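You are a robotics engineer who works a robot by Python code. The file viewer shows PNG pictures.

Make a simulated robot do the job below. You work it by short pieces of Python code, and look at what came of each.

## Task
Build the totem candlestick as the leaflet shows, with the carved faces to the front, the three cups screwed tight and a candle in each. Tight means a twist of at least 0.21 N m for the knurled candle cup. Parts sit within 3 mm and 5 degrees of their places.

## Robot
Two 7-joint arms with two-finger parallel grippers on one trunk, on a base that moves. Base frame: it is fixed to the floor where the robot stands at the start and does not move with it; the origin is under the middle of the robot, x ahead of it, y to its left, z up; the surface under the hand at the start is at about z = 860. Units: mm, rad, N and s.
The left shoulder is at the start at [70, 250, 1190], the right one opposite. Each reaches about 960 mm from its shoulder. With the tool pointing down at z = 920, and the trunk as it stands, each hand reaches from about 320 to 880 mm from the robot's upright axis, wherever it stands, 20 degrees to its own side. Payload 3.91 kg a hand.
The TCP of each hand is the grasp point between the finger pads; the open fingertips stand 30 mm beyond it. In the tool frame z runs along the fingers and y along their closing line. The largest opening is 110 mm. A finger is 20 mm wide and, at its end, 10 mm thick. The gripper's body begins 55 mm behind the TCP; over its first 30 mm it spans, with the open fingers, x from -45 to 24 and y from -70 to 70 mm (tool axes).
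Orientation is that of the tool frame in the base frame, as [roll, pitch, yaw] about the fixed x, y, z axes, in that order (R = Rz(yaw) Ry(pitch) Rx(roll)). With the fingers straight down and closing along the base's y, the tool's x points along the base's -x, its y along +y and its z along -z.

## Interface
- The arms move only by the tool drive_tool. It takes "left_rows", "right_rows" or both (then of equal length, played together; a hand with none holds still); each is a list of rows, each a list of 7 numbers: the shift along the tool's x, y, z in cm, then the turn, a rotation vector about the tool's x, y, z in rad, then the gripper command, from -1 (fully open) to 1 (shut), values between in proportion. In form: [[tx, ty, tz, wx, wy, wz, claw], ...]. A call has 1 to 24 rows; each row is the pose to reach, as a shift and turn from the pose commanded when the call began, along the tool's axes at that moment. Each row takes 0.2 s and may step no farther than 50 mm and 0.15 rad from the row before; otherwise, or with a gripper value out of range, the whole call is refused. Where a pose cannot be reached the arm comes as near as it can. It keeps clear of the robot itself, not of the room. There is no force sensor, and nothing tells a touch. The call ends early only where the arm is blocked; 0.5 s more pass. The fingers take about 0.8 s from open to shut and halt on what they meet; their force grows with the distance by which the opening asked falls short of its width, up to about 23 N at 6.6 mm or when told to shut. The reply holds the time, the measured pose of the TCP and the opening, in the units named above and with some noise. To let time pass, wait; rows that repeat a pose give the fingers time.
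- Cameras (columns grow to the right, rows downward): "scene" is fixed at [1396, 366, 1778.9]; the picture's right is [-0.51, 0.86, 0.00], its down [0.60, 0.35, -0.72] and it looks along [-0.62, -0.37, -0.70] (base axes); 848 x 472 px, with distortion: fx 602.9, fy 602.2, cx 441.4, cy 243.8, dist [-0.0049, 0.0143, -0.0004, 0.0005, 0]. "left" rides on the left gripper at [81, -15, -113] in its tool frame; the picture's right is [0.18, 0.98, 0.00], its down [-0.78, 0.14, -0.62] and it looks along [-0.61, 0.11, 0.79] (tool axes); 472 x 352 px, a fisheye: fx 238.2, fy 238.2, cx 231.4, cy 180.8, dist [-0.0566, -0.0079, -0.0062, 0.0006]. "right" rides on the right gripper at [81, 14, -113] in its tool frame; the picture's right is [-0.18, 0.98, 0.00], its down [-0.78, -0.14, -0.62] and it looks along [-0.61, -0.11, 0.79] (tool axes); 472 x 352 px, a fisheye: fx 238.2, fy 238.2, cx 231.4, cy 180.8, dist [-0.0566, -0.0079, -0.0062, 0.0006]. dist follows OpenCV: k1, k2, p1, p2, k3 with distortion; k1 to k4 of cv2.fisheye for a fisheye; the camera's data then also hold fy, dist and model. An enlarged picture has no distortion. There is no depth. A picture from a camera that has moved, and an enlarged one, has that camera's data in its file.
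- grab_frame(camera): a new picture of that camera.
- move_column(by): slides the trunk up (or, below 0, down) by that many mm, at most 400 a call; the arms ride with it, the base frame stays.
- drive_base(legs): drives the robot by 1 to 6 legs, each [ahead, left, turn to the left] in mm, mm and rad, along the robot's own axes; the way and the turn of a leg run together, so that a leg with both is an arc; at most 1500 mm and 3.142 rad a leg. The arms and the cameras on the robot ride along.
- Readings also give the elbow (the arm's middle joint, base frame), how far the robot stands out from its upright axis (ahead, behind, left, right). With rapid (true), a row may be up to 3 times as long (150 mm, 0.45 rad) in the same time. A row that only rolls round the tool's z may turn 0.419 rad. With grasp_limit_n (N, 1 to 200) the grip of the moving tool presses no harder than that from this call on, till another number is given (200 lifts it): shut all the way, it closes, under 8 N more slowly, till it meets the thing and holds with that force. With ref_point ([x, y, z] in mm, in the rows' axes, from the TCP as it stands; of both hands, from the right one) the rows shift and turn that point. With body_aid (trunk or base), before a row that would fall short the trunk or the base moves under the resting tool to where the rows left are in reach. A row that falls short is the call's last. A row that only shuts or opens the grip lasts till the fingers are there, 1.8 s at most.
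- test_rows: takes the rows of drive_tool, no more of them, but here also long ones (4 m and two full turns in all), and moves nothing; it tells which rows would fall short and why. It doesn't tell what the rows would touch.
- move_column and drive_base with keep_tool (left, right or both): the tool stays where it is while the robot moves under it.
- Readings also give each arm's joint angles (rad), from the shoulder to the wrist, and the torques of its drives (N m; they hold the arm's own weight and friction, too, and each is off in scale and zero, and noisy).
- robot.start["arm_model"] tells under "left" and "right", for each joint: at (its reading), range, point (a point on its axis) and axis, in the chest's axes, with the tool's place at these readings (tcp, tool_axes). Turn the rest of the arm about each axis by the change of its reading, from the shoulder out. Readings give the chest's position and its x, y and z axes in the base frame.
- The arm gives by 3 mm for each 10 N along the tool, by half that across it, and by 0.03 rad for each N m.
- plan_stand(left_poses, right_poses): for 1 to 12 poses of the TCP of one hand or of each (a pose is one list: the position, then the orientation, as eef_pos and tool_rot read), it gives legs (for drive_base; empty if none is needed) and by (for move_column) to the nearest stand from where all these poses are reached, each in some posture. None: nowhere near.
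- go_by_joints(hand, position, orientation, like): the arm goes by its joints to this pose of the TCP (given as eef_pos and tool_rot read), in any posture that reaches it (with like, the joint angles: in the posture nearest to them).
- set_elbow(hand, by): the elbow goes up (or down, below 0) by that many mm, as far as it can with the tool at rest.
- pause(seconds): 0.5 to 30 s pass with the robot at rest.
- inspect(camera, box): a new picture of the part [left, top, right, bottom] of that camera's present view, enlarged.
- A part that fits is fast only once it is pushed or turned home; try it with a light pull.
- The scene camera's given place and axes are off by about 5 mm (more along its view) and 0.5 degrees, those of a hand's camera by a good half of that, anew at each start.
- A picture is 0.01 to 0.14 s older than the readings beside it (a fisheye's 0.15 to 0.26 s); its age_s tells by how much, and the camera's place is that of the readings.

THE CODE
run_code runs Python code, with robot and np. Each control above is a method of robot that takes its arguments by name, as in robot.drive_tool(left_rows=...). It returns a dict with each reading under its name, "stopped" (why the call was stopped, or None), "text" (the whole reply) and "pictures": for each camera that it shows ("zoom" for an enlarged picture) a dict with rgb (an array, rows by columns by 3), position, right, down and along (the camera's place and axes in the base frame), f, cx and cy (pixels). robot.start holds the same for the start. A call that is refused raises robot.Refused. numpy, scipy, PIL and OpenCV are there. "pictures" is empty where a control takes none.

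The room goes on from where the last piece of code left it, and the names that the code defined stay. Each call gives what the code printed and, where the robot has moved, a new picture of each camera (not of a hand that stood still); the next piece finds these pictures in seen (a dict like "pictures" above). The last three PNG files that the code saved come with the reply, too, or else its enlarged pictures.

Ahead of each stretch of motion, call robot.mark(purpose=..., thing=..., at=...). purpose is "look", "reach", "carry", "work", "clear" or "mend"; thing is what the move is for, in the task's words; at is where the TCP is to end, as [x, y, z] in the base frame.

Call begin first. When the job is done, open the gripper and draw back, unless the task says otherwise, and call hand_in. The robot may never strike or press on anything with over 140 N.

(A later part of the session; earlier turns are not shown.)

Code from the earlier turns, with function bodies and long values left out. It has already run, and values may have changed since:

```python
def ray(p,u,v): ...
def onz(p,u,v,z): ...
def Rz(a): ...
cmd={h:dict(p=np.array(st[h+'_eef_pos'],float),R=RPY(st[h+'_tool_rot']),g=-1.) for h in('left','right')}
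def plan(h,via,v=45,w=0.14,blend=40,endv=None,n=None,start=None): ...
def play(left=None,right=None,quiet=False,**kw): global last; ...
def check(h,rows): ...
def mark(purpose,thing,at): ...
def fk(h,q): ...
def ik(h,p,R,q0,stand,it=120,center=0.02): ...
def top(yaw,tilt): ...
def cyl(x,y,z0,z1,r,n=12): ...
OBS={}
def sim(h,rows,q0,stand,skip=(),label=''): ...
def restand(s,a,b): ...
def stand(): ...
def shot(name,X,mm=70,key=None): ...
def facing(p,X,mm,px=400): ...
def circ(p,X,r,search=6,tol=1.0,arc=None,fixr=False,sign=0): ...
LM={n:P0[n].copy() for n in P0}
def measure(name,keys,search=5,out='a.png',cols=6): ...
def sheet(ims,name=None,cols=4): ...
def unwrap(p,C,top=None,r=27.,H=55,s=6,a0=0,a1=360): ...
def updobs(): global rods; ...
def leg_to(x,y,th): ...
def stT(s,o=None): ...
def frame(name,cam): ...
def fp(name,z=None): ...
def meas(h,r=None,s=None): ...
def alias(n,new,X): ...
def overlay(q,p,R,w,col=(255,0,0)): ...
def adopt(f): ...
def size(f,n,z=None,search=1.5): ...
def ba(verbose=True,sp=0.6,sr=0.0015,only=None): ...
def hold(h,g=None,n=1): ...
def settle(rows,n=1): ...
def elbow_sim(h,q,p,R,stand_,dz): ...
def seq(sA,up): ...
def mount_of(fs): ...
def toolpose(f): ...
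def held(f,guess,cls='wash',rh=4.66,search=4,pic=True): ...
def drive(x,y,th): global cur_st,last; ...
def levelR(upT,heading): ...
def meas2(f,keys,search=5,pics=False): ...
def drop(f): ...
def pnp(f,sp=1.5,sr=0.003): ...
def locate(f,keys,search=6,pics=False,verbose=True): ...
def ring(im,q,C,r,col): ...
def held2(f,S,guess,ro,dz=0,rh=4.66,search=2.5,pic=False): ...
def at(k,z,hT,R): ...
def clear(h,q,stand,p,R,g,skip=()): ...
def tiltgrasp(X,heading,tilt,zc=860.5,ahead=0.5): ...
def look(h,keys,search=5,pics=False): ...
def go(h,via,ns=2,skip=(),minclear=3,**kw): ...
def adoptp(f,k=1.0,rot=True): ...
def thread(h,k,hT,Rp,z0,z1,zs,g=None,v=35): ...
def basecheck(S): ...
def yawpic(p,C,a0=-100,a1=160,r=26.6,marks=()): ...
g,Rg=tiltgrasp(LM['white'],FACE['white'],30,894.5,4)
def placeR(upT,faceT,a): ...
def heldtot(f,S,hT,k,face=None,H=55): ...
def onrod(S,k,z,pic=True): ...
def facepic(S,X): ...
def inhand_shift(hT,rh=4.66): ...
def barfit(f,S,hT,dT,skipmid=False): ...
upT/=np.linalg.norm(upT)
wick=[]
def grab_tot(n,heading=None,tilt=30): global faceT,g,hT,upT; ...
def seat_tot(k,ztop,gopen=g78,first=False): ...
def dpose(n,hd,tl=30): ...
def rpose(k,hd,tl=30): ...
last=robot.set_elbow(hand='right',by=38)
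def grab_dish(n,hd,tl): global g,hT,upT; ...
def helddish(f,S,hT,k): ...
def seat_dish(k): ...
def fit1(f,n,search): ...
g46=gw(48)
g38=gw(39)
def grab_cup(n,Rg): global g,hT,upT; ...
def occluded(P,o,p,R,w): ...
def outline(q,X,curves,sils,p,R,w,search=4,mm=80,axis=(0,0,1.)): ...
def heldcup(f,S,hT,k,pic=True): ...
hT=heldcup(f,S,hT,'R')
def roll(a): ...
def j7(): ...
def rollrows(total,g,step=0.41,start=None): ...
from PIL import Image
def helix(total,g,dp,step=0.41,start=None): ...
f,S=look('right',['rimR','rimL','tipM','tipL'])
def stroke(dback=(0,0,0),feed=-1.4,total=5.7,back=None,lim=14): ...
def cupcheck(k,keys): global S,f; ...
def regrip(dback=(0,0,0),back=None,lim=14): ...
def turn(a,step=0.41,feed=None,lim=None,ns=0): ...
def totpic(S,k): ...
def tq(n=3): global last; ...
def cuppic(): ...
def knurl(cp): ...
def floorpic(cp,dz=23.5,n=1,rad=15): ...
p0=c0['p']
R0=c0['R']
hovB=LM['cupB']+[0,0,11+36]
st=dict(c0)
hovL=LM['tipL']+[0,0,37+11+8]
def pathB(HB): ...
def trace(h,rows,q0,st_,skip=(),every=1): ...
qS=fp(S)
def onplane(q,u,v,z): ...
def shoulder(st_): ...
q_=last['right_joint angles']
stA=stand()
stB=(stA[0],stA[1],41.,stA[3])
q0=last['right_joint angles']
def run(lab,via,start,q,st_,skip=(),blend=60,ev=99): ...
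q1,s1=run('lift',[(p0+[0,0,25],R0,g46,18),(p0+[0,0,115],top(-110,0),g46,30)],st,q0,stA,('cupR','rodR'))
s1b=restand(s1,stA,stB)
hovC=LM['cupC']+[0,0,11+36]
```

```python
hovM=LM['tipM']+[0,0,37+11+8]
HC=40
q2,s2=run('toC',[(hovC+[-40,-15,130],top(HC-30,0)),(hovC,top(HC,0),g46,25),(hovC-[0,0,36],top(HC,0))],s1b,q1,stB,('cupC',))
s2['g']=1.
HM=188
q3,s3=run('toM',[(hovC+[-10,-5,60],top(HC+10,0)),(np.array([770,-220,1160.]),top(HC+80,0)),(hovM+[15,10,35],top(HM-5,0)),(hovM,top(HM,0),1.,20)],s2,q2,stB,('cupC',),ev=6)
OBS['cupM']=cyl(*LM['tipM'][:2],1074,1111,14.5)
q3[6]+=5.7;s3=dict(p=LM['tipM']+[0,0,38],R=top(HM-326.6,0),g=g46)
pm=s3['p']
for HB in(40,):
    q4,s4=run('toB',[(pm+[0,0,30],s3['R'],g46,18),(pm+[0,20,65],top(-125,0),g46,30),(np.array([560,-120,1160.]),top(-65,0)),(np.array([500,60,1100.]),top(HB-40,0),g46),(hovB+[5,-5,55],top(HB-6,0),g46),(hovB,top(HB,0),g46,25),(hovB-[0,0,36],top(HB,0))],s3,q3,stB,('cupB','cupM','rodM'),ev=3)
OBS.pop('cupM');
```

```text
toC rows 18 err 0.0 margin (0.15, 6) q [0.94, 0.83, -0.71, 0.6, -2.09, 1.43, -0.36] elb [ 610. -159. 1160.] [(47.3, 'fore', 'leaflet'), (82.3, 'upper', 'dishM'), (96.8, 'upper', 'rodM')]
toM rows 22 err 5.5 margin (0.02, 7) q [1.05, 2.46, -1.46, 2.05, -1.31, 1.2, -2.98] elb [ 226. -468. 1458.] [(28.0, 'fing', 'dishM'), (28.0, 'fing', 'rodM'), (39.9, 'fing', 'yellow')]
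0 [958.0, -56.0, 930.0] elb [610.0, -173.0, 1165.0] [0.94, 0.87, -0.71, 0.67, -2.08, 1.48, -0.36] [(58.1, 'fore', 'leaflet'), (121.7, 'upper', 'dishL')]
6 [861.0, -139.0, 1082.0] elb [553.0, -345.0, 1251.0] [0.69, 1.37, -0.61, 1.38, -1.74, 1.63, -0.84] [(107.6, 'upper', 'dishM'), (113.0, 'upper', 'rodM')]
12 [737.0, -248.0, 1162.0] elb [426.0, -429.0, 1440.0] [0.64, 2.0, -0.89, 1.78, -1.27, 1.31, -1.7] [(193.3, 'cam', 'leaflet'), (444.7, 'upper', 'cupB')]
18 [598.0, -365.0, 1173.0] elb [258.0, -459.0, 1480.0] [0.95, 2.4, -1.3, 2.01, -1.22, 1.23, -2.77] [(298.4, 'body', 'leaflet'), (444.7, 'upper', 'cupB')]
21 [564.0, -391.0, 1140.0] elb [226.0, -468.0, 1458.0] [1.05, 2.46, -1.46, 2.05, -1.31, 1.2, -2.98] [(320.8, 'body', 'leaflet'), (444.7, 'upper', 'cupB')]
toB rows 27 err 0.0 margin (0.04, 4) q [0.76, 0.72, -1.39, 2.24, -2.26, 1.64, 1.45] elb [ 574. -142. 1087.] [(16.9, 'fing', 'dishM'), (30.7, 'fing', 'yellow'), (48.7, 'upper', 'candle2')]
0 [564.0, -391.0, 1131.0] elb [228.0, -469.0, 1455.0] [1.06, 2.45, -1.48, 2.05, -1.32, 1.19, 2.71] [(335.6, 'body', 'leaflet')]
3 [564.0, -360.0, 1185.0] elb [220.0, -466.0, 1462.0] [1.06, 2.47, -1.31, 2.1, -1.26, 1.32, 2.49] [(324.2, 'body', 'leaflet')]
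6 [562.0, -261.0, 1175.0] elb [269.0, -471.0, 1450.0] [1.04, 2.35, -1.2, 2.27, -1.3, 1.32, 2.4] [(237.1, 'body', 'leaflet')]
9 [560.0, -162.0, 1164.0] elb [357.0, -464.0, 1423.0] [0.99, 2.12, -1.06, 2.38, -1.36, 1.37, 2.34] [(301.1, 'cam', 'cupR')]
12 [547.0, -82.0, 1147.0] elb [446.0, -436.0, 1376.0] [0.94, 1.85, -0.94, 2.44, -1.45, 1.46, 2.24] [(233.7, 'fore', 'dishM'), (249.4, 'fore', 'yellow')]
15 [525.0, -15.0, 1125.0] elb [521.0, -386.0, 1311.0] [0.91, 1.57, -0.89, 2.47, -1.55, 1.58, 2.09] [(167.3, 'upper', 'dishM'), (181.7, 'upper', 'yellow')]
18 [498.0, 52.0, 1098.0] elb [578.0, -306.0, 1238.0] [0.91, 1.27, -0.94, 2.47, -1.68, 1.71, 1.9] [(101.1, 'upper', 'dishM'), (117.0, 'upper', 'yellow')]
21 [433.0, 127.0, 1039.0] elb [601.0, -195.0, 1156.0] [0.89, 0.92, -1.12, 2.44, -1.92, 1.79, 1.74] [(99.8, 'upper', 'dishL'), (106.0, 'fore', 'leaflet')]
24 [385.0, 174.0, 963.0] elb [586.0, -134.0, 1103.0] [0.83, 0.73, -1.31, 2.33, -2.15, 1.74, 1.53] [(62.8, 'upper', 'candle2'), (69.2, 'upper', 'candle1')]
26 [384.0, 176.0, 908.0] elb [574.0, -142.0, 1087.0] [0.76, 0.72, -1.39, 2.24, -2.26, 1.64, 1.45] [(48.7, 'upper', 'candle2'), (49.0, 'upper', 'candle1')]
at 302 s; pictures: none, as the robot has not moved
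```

```python
up=p0+[0,0,115]
mark('clear','candle cup (right rod)',up)
rows=[(p0,R0,g46)]+plan('right',[(p0+[0,0,25],R0,g46,18),(up,top(-110,0),g46,30)],start=st,blend=60)
r=play(right=rows)
mark('reach','candle cup (far one)',hovC)
drive(stA[0],stA[1],41.)
print(cmd['right']['p'],last['right_joint angles'],last['right_elbow'],last['chest position'])
frame('Sx','scene');q=fp('Sx',shot('Sx',LM['cupC'],60))
C,r_,e,sh,im=circ(q,LM['cupC'],10.95,4,tol=.6);print(C-LM['cupC'],r_,sh)
q=fp('Sx',shot('Sx',LM['cupB'],60));C,r_,e,sh,im2=circ(q,LM['cupB'],10.95,4,tol=.6);print(C-LM['cupB'],r_,sh);sheet([im,im2])
```

```text
right p [ 609.7 -479.7 1181.3] err [-1.9  0.8 -0.4] rot err deg [ 0.2 -0.2  0. ] w 47.6 q [0.48, 1.57, -0.31, 1.68, -1.55, 1.73, 2.23] elb [250.1, -575.3, 1311.3]
t 304.4 stopped None
[29.9, 43.4, 0.715] None 306.4
[ 790.9 -134.  1181.3] [0.48, 1.569, -0.314, 1.679, -1.553, 1.73, 2.236] [527.1, -389.9, 1312.1] [35.4, 44.5, 1307.4]
[ 0. -0.  0.] 10.958155465689236 1.0
[-0. -0.  0.] 10.971305316022011 0.975
at 306 s; pictures: scene, right, left, p085.png
```

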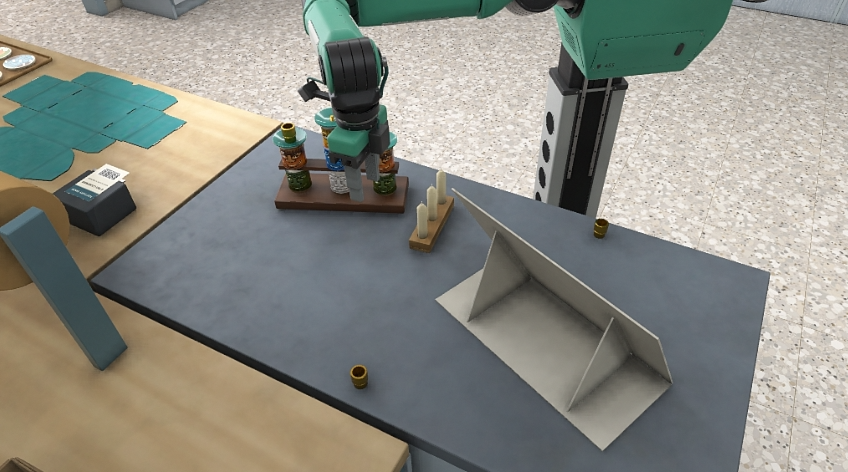

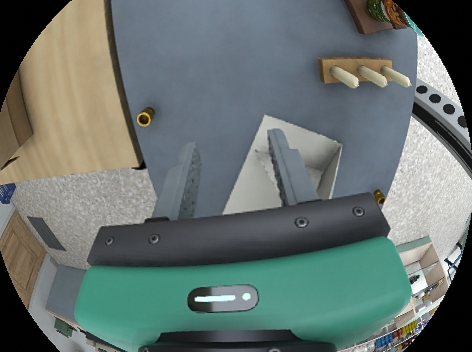

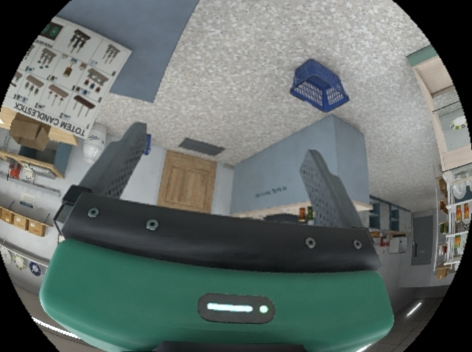

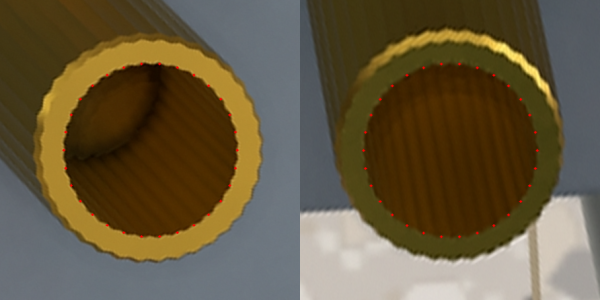

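```python
hovC=LM['cupC']+[0,0,11+40];HC=30
r=go('right',[(hovC+[-40,-15,125],top(HC-30,0),g46),(hovC,top(HC,0),g46,25)],skip=('cupC',),blend=60)
f,S=look('right',['cupC','cupB','tipL','tipM','rimL','rimM'],search=8,pics=True)
print([c for c in sorted(clear('right',np.array(last['right_joint angles']),stand(),cmd['right']['p'],cmd['right']['R'],g46))[:3]])
```

```text
rows 16 err 0.0 margin (0.15, 6) q [0.95, 0.88, -0.69, 0.71, -2.1, 1.52, -0.14] elb [ 612. -177. 1168.] [(63.4, 'fore', 'leaflet'), (77.8, 'upper', 'dishM'), (92.5, 'upper', 'rodM')]
right p [962.2 -53.8 949. ] err [1.7 0.7 0.6] rot err deg [ 0.1 -0.2 -0. ] w 47.6 q [0.95, 0.9, -0.72, 0.75, -2.07, 1.51, -0.11] elb [616.1, -186.7, 1172.4]
t 310.8 stopped None
r68 used ['cupC'] missed ['cupB'] cost 2.1 d [0.2 2.8 0.6] [-0.12, 0.01, 0.0]
r68 pose-cmd [0.9 0.1 1.8] [-0.02, 0.01, -0.08]
[(22.8, 'fing', 'cupC'), (67.3, 'fore', 'leaflet'), (122.1, 'upper', 'dishL')]
at 311 s; pictures: scene, right, p086.png
```

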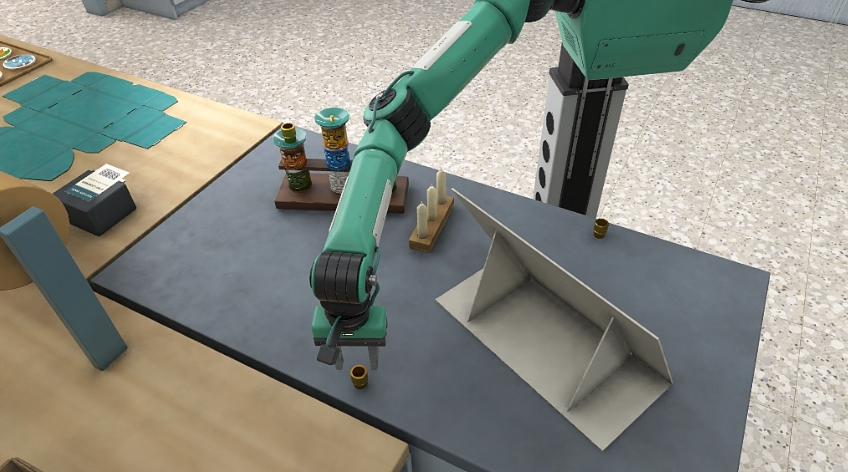

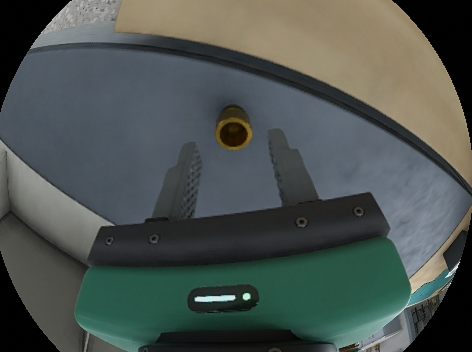

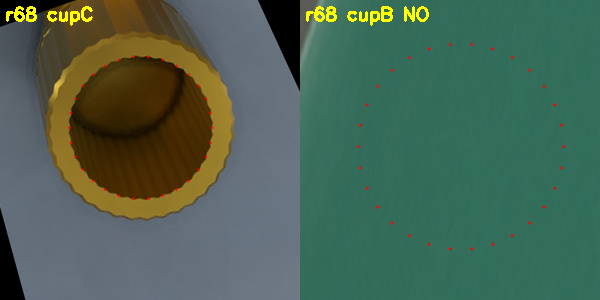

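```python
adoptp(f,0.8);drop(f)
mark('reach','candle cup (far one)',LM['cupC']+[0,0,11])
grab_cup('cupC',top(HC,0))
print(last['right_joint torques'][6])
Z0=[0.07,-0.02,0.03,0.01,0.08,-0.05,0.0,0.11,0.03,0.09,0.0,0.05,0.0,0.07,last['right_joint torques'][6]]
for HM in(172,178):
    Rm_=levelR(upT,HM);hov=at('M',LM['tipM'][2]+37+9,hT,Rm_)
    via=[(g+[0,0,25],None,1.,20),(g+[-15,-10,100],top(HC+12,0)),(np.array([770,-220,1165.]),top(HC+85,0)),(hov+[15,10,35],top(HM-5,0)),(hov,Rm_,1.,20)]
    rows=plan('right',via,blend=60);sim('right',rows,last['right_joint angles'],stand());print(check('right',rows))
```

```text
right p [960.5 -55.9 906.9] err [-0.  -1.4 -1.5] rot err deg [0.1 0.1 0.1] w 28.2 q [0.93, 0.86, -0.73, 0.67, -2.07, 1.44, -0.14] elb [610.5, -173.4, 1156.2]
t 312.8 stopped None
cup in hand [-0.3 -0.4 11. ] 10.98 [   0.   -0. -100.]
0.05
 rows 22 err 0.0 margin (0.1, 2) q [1.03, 2.46, -1.45, 2.06, -1.29, 1.19, -2.72] elb [ 227. -467. 1465.] [(28.8, 'fing', 'rodM'), (28.9, 'fing', 'dishM'), (40.9, 'fing', 'yellow')]
every row is in reach
 rows 22 err 0.0 margin (0.1, 2) q [1.04, 2.46, -1.45, 2.06, -1.3, 1.19, -2.82] elb [ 227. -468. 1462.] [(28.8, 'fing', 'dishM'), (28.8, 'fing', 'rodM'), (40.9, 'fing', 'yellow')]
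every row is in reach
at 313 s; pictures: scene, right, 1165_zoom.png
```

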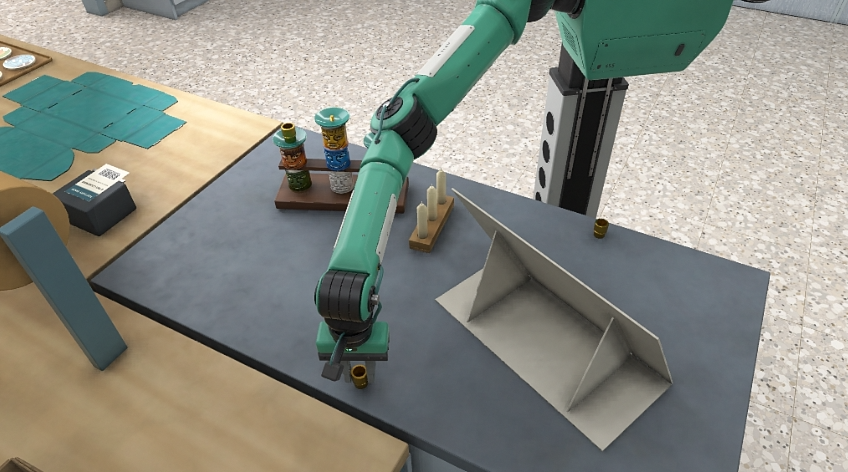

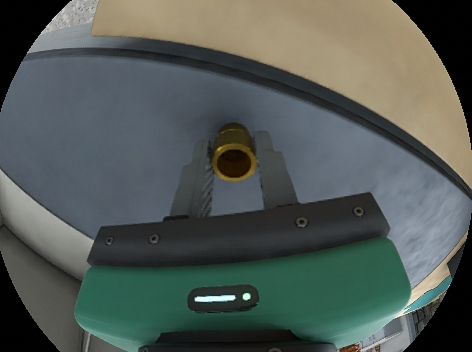

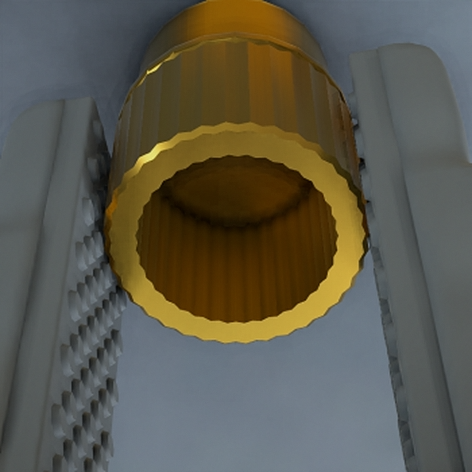

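```python
HM=177;Rm_=levelR(upT,HM);hov=at('M',LM['tipM'][2]+37+9,hT,Rm_)
mark('carry','candle cup (middle rod)',at('M',LM['tipM'][2]+37-4.5,hT,Rm_))
via=[(g+[0,0,25],None,1.,20),(g+[-15,-10,100],top(HC+12,0)),(np.array([770,-220,1165.]),top(HC+85,0)),(hov+[15,10,35],top(HM-5,0)),(hov,Rm_,1.,20)]
r=go('right',via,blend=60);Z0.append(r['right_joint torques'][6])
f,S=look('right',['rimR','rimM','rimL','tipL'],search=7,pics=True)
hT=heldcup(f,S,hT,'M')
```

```text
rows 22 err 0.0 margin (0.1, 2) q [1.04, 2.46, -1.45, 2.06, -1.3, 1.19, -2.81] elb [ 227. -467. 1463.] [(28.8, 'fing', 'dishM'), (28.8, 'fing', 'rodM'), (40.9, 'fing', 'yellow')]
right p [ 563.8 -389.7 1138. ] err [-0.3  0.4 -2.8] rot err deg [ 0.2 -0.  -0. ] w 28.2 q [1.05, 2.47, -1.45, 2.07, -1.3, 1.19, -2.8] elb [229.4, -469.9, 1460.7]
t 318.6 stopped None
r69 used ['rimR', 'rimM', 'rimL', 'tipL'] missed [] cost 6.6 d [ 2.2 -0.8 -1.1] [-0.24, 0.13, -0.22]
r69 pose-cmd [ 0.5  2.8 -1.8] [0.07, -0.14, 0.05]
cup top [ 0.7  2.7 44.4] miss 0.26 r 10.99 (1.00 2.90) tool [-0.4 -0.6 10.8] bottom [0.8 2.7 7.4]
at 319 s; pictures: scene, right, p087.png, p088.png
```

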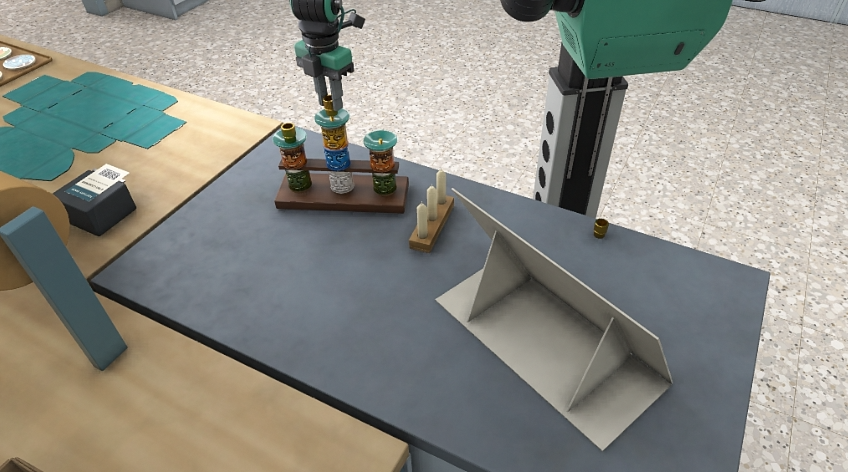

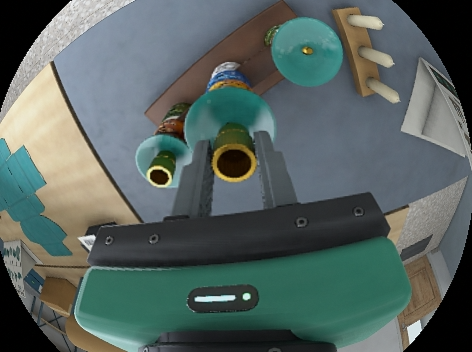

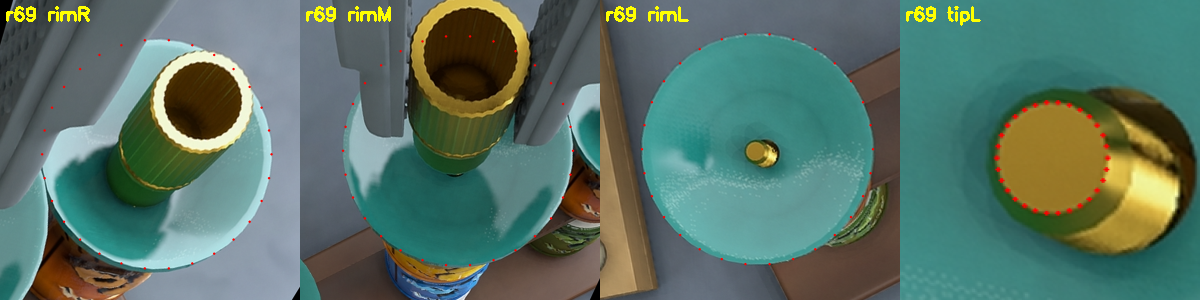

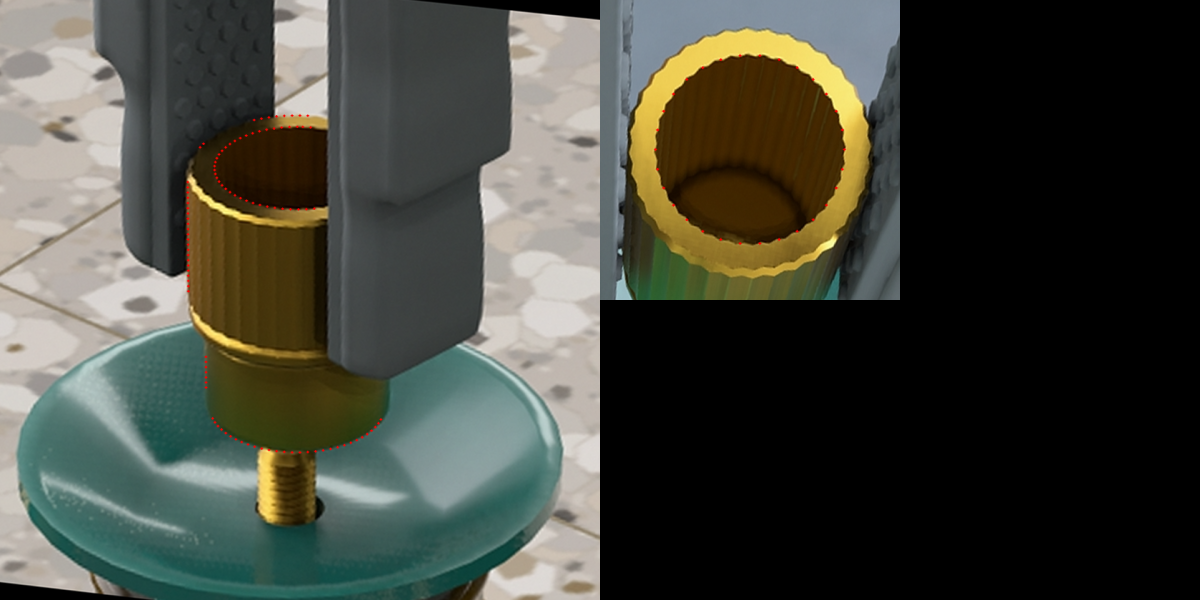

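```python
drop(f)
def nudge(d,n=2,ns=2,**kw):
    c=cmd['right'];d=np.array(d,float)
    return play(right=settle([(c['p']+d*(i+1)/n,c['R'],c['g']) for i in range(n)],ns),quiet=True,**kw)
r=nudge([-0.7,-2.3,-6.2]);Z0.append(r['right_joint torques'][6])
f,S=look('right',['rimR','rimM','rimL','tipL'],search=7)
hT=heldcup(f,S,hT,'M');drop(f)
```

```text
r70 used ['rimR', 'rimM', 'rimL', 'tipL'] missed [] cost 3.9 d [ 0.6 -0.4  0.2] [-0.24, 0.09, -0.16]
r70 pose-cmd [ 0.7  2.8 -2. ] [0.0, -0.08, 0.07]
cup top [ 0.1  0.3 38. ] miss 0.33 r 10.97 (1.00 2.92) tool [-0.4 -0.6 10.7] bottom [0.2 0.3 1. ]
at 320 s; pictures: scene, right, p089.png
```

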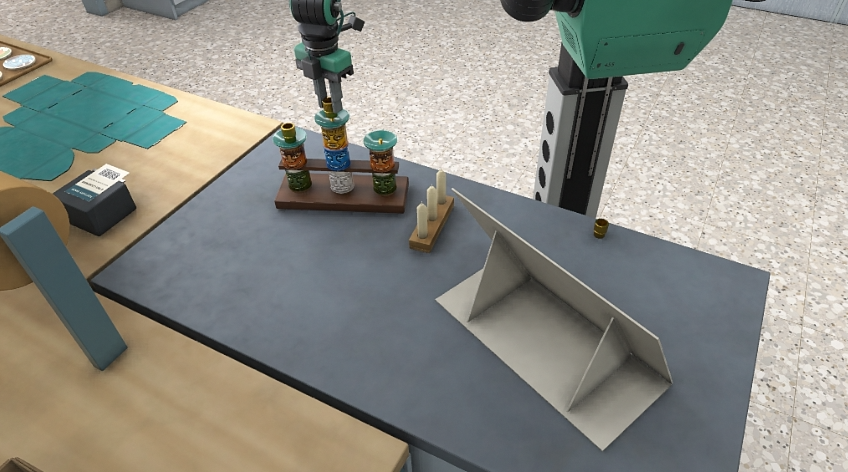

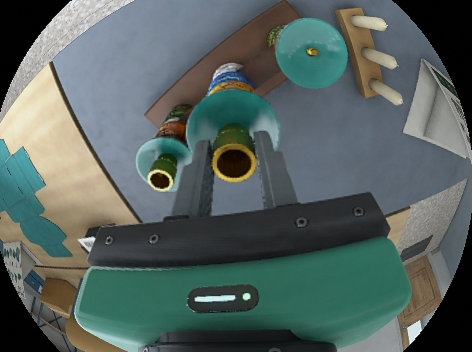

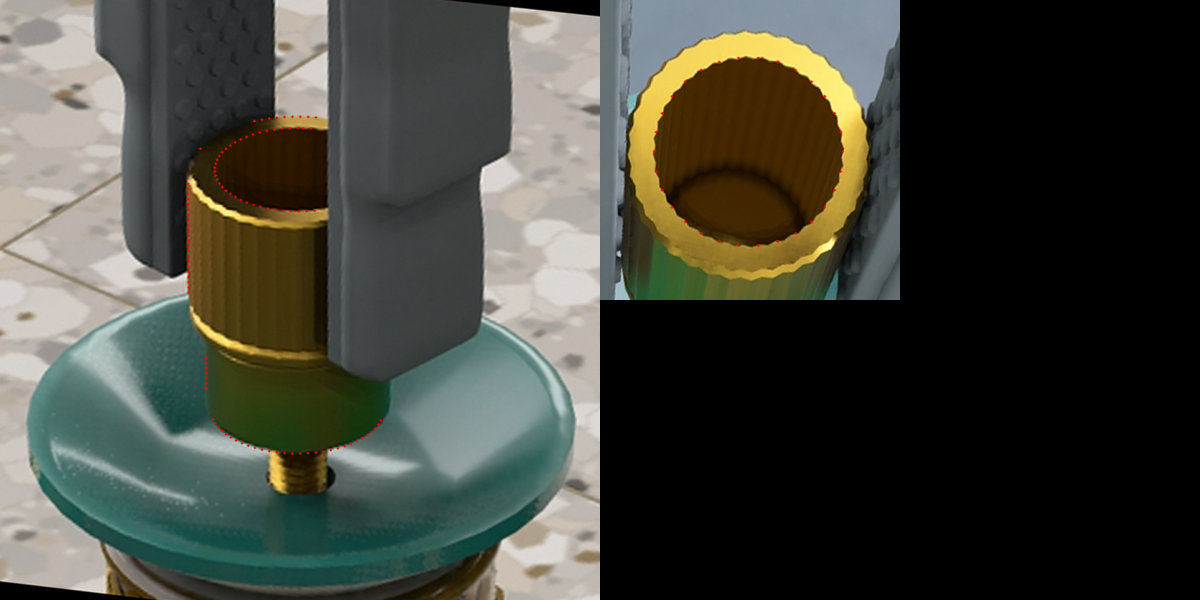

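```python
r=nudge([-0.15,-0.25,-6.8],n=3);Z0.append(r['right_joint torques'][6])
f,S=look('right',['rimR','rimM','rimL','tipL'],search=7)
h2=heldcup(f,S,hT,'M');drop(f)
```

```text
r71 used ['rimR', 'rimM', 'rimL', 'tipL'] missed [] cost 4.2 d [ 1.4  0.2 -0.4] [-0.18, 0.01, -0.22]
r71 pose-cmd [ 0.8  2.5 -1.7] [0.05, -0.17, 0.05]
cup top [-0.2 -0.  31.5] miss 0.15 r 10.97 (1.00 2.69) tool [-0.1 -0.4 10.8] bottom [-0.1  0.  -5.5]
at 321 s; pictures: scene, right, p090.png
```

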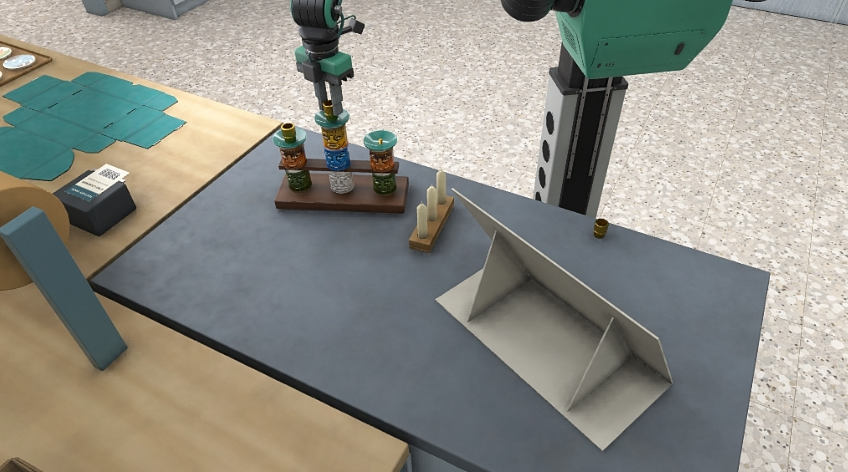

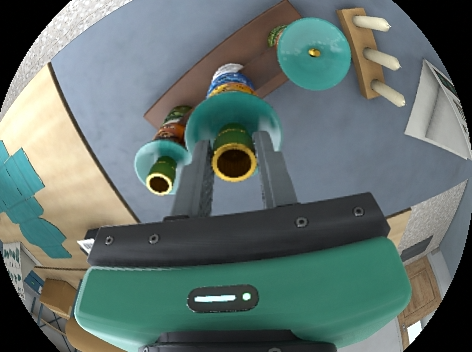

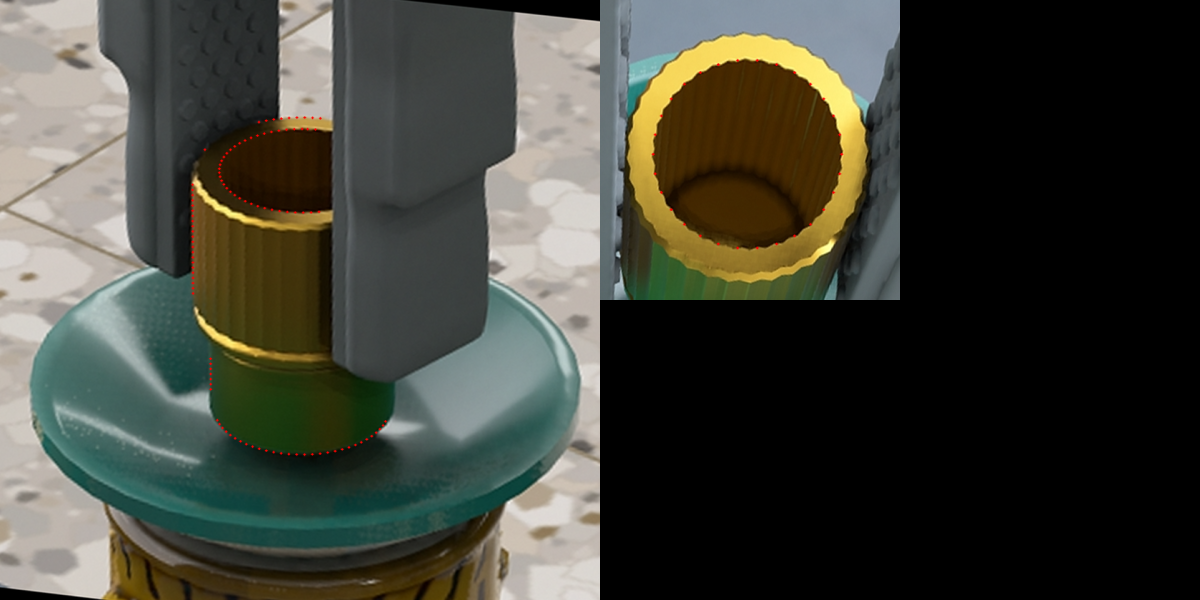

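```python
mark('work','candle cup (middle rod)',cmd['right']['p']-[0,0,4.5])
ref0={k:totpic(S,k) for k in 'RML'}
t=turn(2.88-j7(),feed=-2.0,ns=2);Z0.append(t)
KM=['rimR','rimM','rimL','tipL']
cupcheck('M',KM);print(last['right_joint angles'])
```

```text
j7 1.864 torque -0.02 lag 0.006 w 28.5 None
r72 used ['rimR', 'rimM', 'rimL', 'tipL'] missed [] cost 25.0 d [-0.4  0.6  0.8] [-0.17, 0.43, -0.96]
r72 pose-cmd [ 0.7  3.1 -1. ] [-0.25, -0.48, 0.69]
cup top [-0.2  0.4 30.6] miss 0.25 r 11.01 (1.00 3.17) tool [ 0.1 -0.5 10.4] bottom [ 0.1  0.3 -6.4]
hand [-0.4  1.  41. ] [   0.8   -0.5 -100. ]
[-0.056, 2.562, -1.445, 2.07, -0.024, 0.485, 1.864]
at 324 s; pictures: scene, right, p091.png
```

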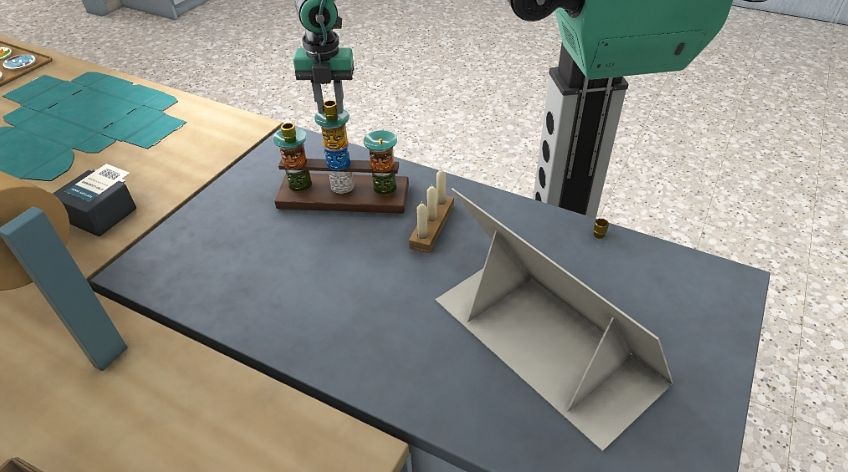

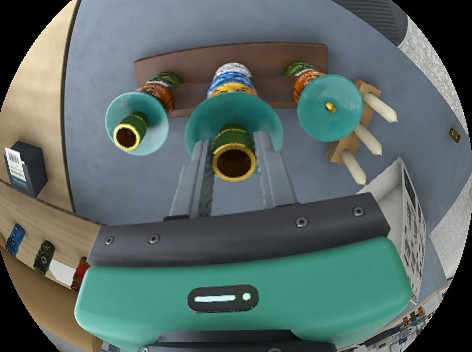

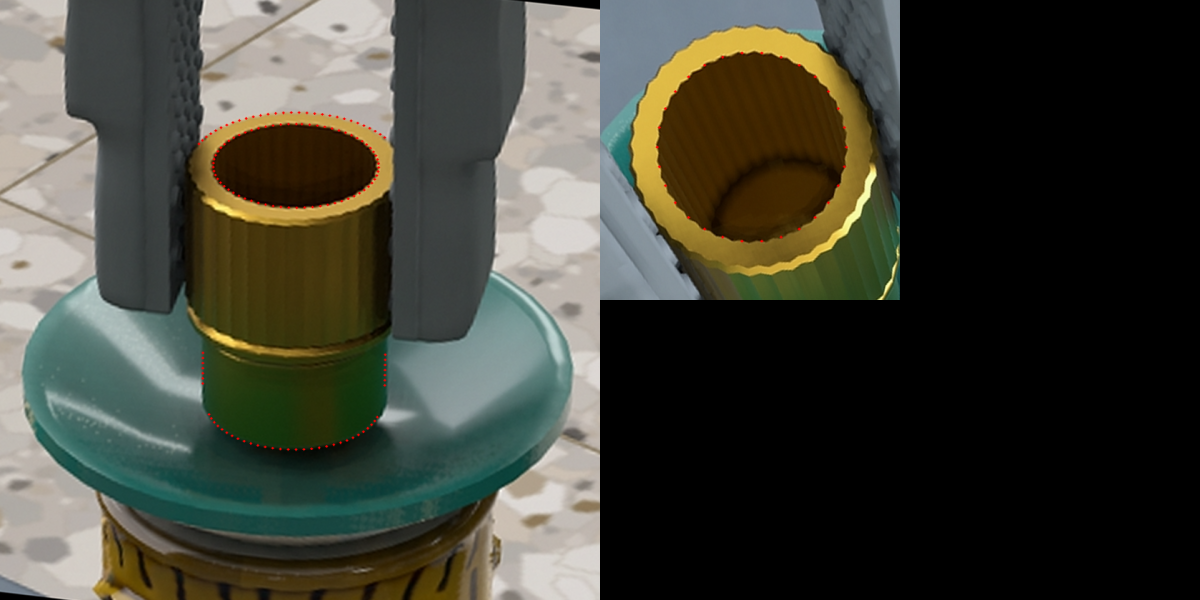

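```python
print(last["right joints allow a turn about the tool's z of"],last['right_elbow'],last['chest position'])
print(check('right',helix(1.0,1.,[0,0,0])));print(check('right',helix(-3.0,g38,[0,0,0])))
```

```text
[1.222, -5.934] [419.4, -266.9, 1630.8] [33.9, 44.6, 1309.9]
every row is in reach
every row is in reach
at 324 s; pictures: scene
```

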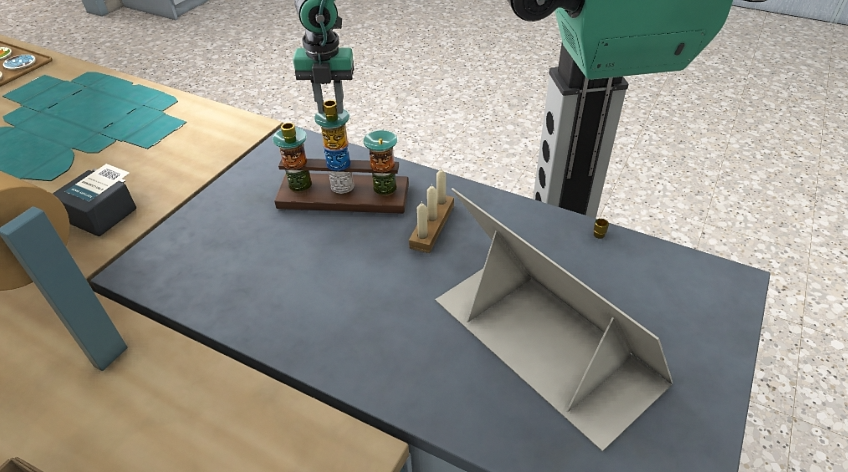

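```python
t=turn(1.0,feed=0);Z0.append(t)
r=regrip((0,-0.4,0.8));Z0.append(r['right_joint torques'][6]);print(r['right_joint angles'],r['right_elbow'])
t=turn(min(5.7,2.88-j7()),feed=-1.2,ns=2);Z0.append(t)
cupcheck('M',KM);print(last['right_joint angles'],last['right_elbow'])
```

```text
j7 2.848 torque 0.07 lag 0.003 w 28.5 None
[1.061, 2.456, -1.494, 2.068, -1.333, 1.162, -1.789] [228.3, -470.7, 1452.8]
j7 2.253 torque 0.08 lag 0.004 w 28.0 None
r73 used ['rimR', 'rimM', 'rimL', 'tipL'] missed [] cost 6.6 d [0.8 0.4 1.2] [-0.09, 0.04, -0.43]
r73 pose-cmd [ 1.2  3.7 -1.6] [-0.22, -0.47, 0.14]
cup top [-0.3  0.2 29.5] miss 0.18 r 11.02 (1.00 3.11) tool [ 0.9 -0.5 10.5] bottom [-0.   0.1 -7.5]
hand [ 0.1  1.2 40. ] [   0.8   -0.4 -100. ]
[0.161, 2.536, -1.443, 2.07, -0.464, 0.531, 2.253] [372.6, -315.7, 1622.2]
at 333 s; pictures: scene, p092.png
```

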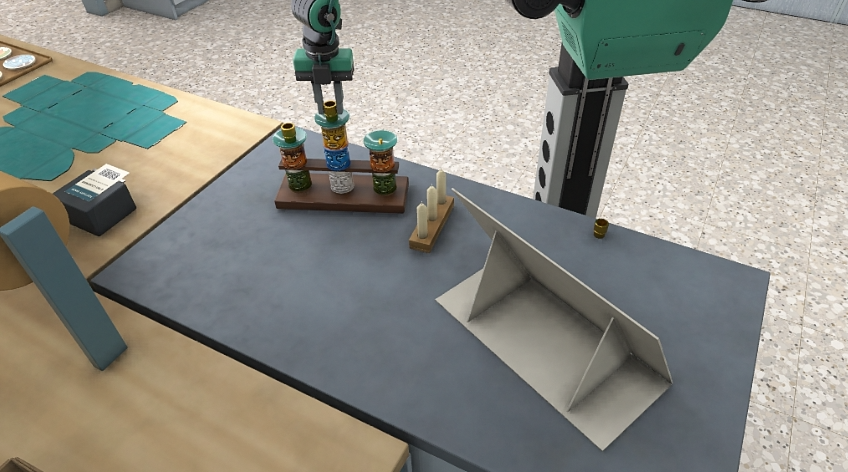

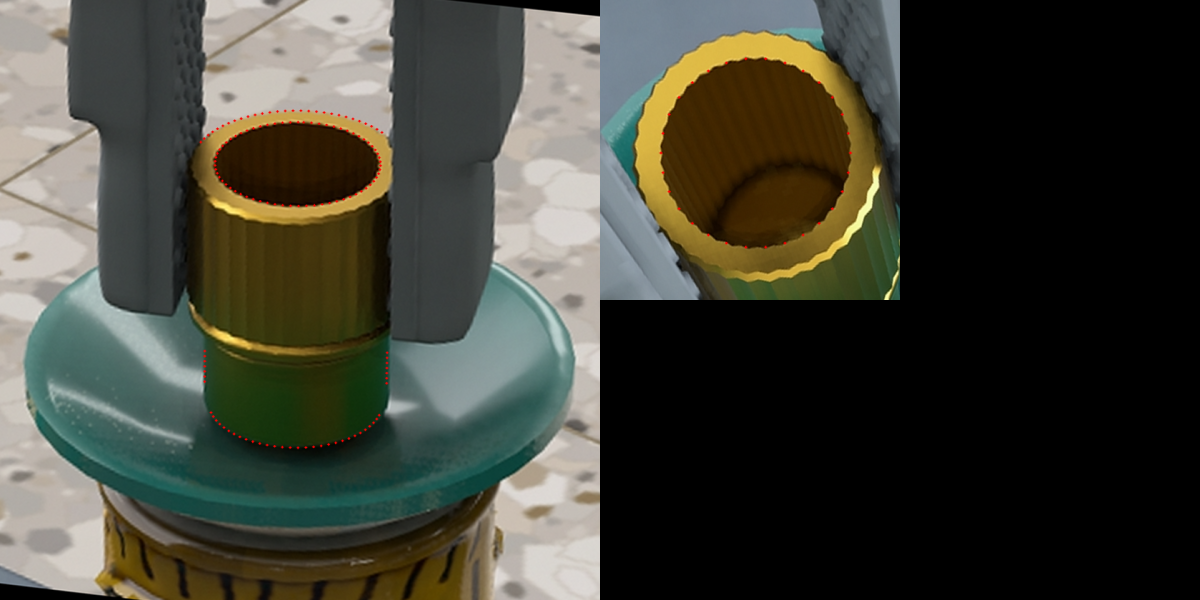

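```python
r=regrip((0,-0.6,0.3),back=5.66);Z0.append(r['right_joint torques'][6]);print(r['right_joint angles'])
t=turn(6.6,feed=-1.3,ns=2);Z0.append(t)
cupcheck('M',KM);print(last['right_joint angles'],last['right_elbow'])
```

```text
[1.15, 2.45, -1.503, 2.068, -1.375, 1.241, -2.758]
j7 2.768 torque 0.05 lag 0.005 w 28.0 None
r74 used ['rimR', 'rimM', 'rimL', 'tipL'] missed [] cost 4.0 d [ 1.  -0.  -0.3] [-0.18, 0.12, -0.12]
r74 pose-cmd [ 1.1  3.4 -1.9] [0.04, -0.3, -0.13]
cup top [-0.2 -0.  28.1] miss 0.14 r 11.02 (1.00 2.42) tool [ 0.1 -0.3 10.6] bottom [ 0.  -0.  -8.9]
hand [ 0.   0.3 38.7] [   0.5    0.  -100. ]
[-0.072, 2.557, -1.445, 2.068, 0.017, 0.485, 2.768] [422.1, -263.7, 1631.5]
at 341 s; pictures: scene, right, p093.png
```

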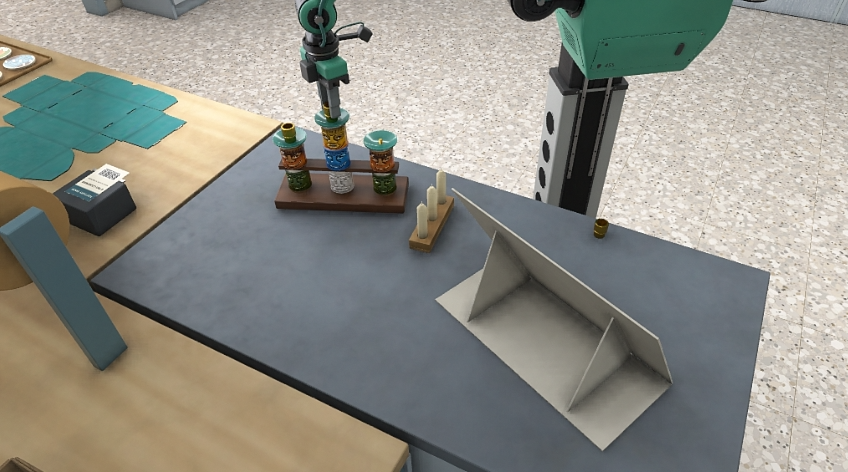

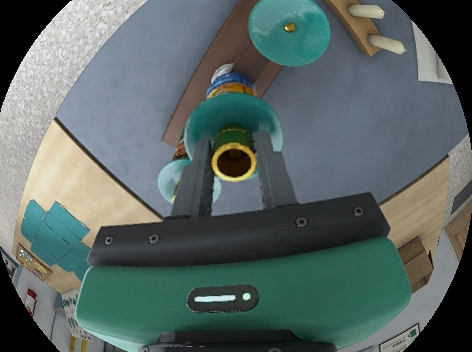

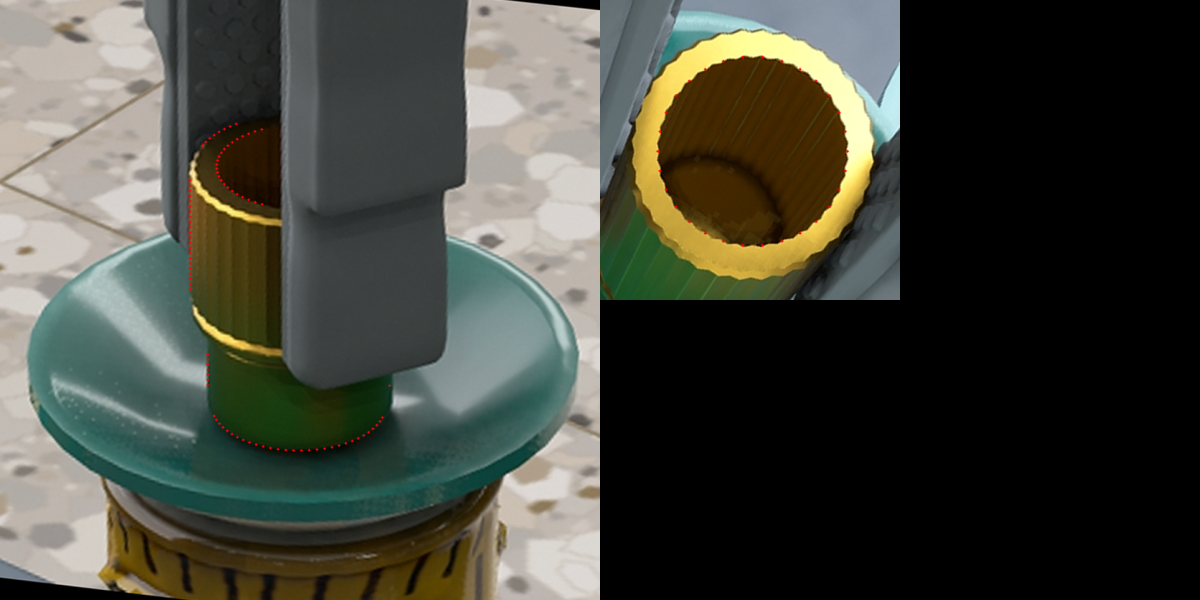

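```python
r=regrip((0,0,0.3),back=6.6,lim=200);Z0.append(r['right_joint torques'][6]);print(r['right_joint angles'],knurl(cuppic()))
for a in(4.5,1.05,1.05):
    t=turn(a,ns=1);print(knurl(cuppic()))
cupcheck('M',KM);basecheck(S);print(np.mean(Z0),np.std(Z0),len(Z0))
Image.fromarray(np.vstack([ref0['M'],totpic(S,'M')])).save('a.png')
```

```text
[1.134, 2.45, -1.506, 2.066, -1.368, 1.22, -2.765] (36, 0.099, -4.14, array([-0.2, -0.4, 12. ]))
j7 1.407 torque 0.08 lag -0.004 w 28.4 None
(36, 0.102, -4.27, array([-0.2, -0.5, 12. ]))
j7 2.138 torque 0.05 lag 0.001 w 28.4 None
(36, 0.098, -4.23, array([-0.3, -0.5, 12. ]))
j7 2.737 torque 0.12 lag -0.003 w 28.4 None
(36, 0.099, -4.93, array([-0.2, -0.4, 12. ]))
r75 used ['rimR', 'rimM', 'rimL', 'tipL'] missed [] cost 7.3 d [-0.5 -0.2 -1.1] [-0.18, 0.24, -0.31]
r75 pose-cmd [ 1.2  3.1 -1.7] [0.03, -0.26, 0.47]
cup top [-0.2 -0.2 26.7] miss 0.01 r 10.98 (1.00 2.37) tool [ 0.2 -0.3 11.2] bottom [ -0.   -0.2 -10.3]
hand [ 0.1 -0.1 37.9] [   0.4    0.  -100. ]
tips [('R', False, [1.49, 1.9]), ('M', False, [-1.45, -0.98]), ('L', True, [-0.02, -0.15])]
0.0376 0.04140338150441338 25
at 351 s; pictures: scene, p094.png, a.png
```

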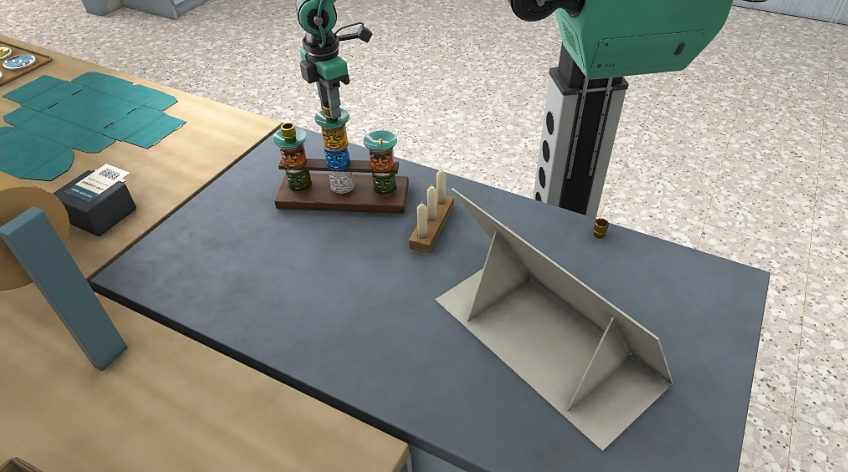

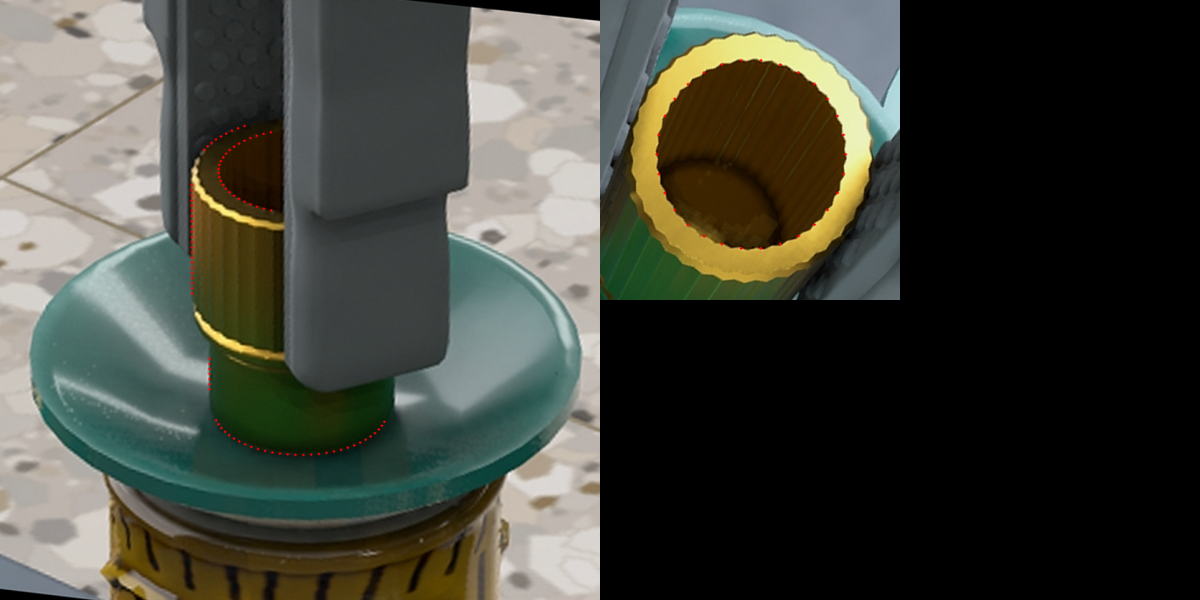

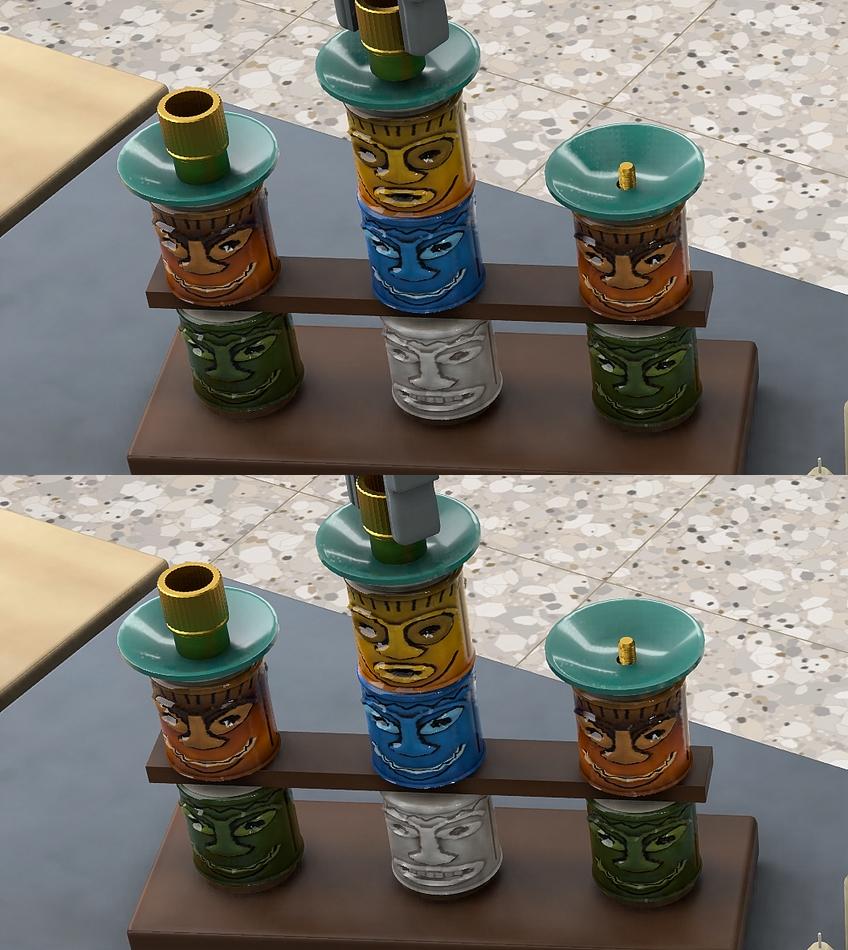

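```python
r=regrip((0,0,0.3),back=6.0,lim=200);Z0.append(r['right_joint torques'][6]);ph=knurl(cuppic());print(r['right_gripper_width'],ph)
for i in range(8):
    t=turn(0.43,feed=0,ns=1);k_=knurl(cuppic());print('    ',round((k_[2]-ph[2]+7)%10-7,2),k_[3]);ph=k_
    if t>0.2 : break
```

```text
27.8 (36, 0.098, -0.89, array([ 0.1, -0.4, 12. ]))
j7 -1.763 torque 0.03 lag -0.007 w 27.9 None
     0.03 [ 0.1 -0.4 12. ]
j7 -1.347 torque 0.12 lag -0.010 w 27.9 None
     -0.02 [ 0.1 -0.4 12. ]
j7 -0.930 torque 0.20 lag -0.008 w 27.9 None
     0.0 [ 0.1 -0.4 12. ]
j7 -0.520 torque 0.24 lag -0.009 w 27.9 None
     0.01 [ 0.2 -0.4 12. ]
at 359 s; pictures: scene, right, 1272_zoom.png, 1275_zoom.png, 1278_zoom.png
```

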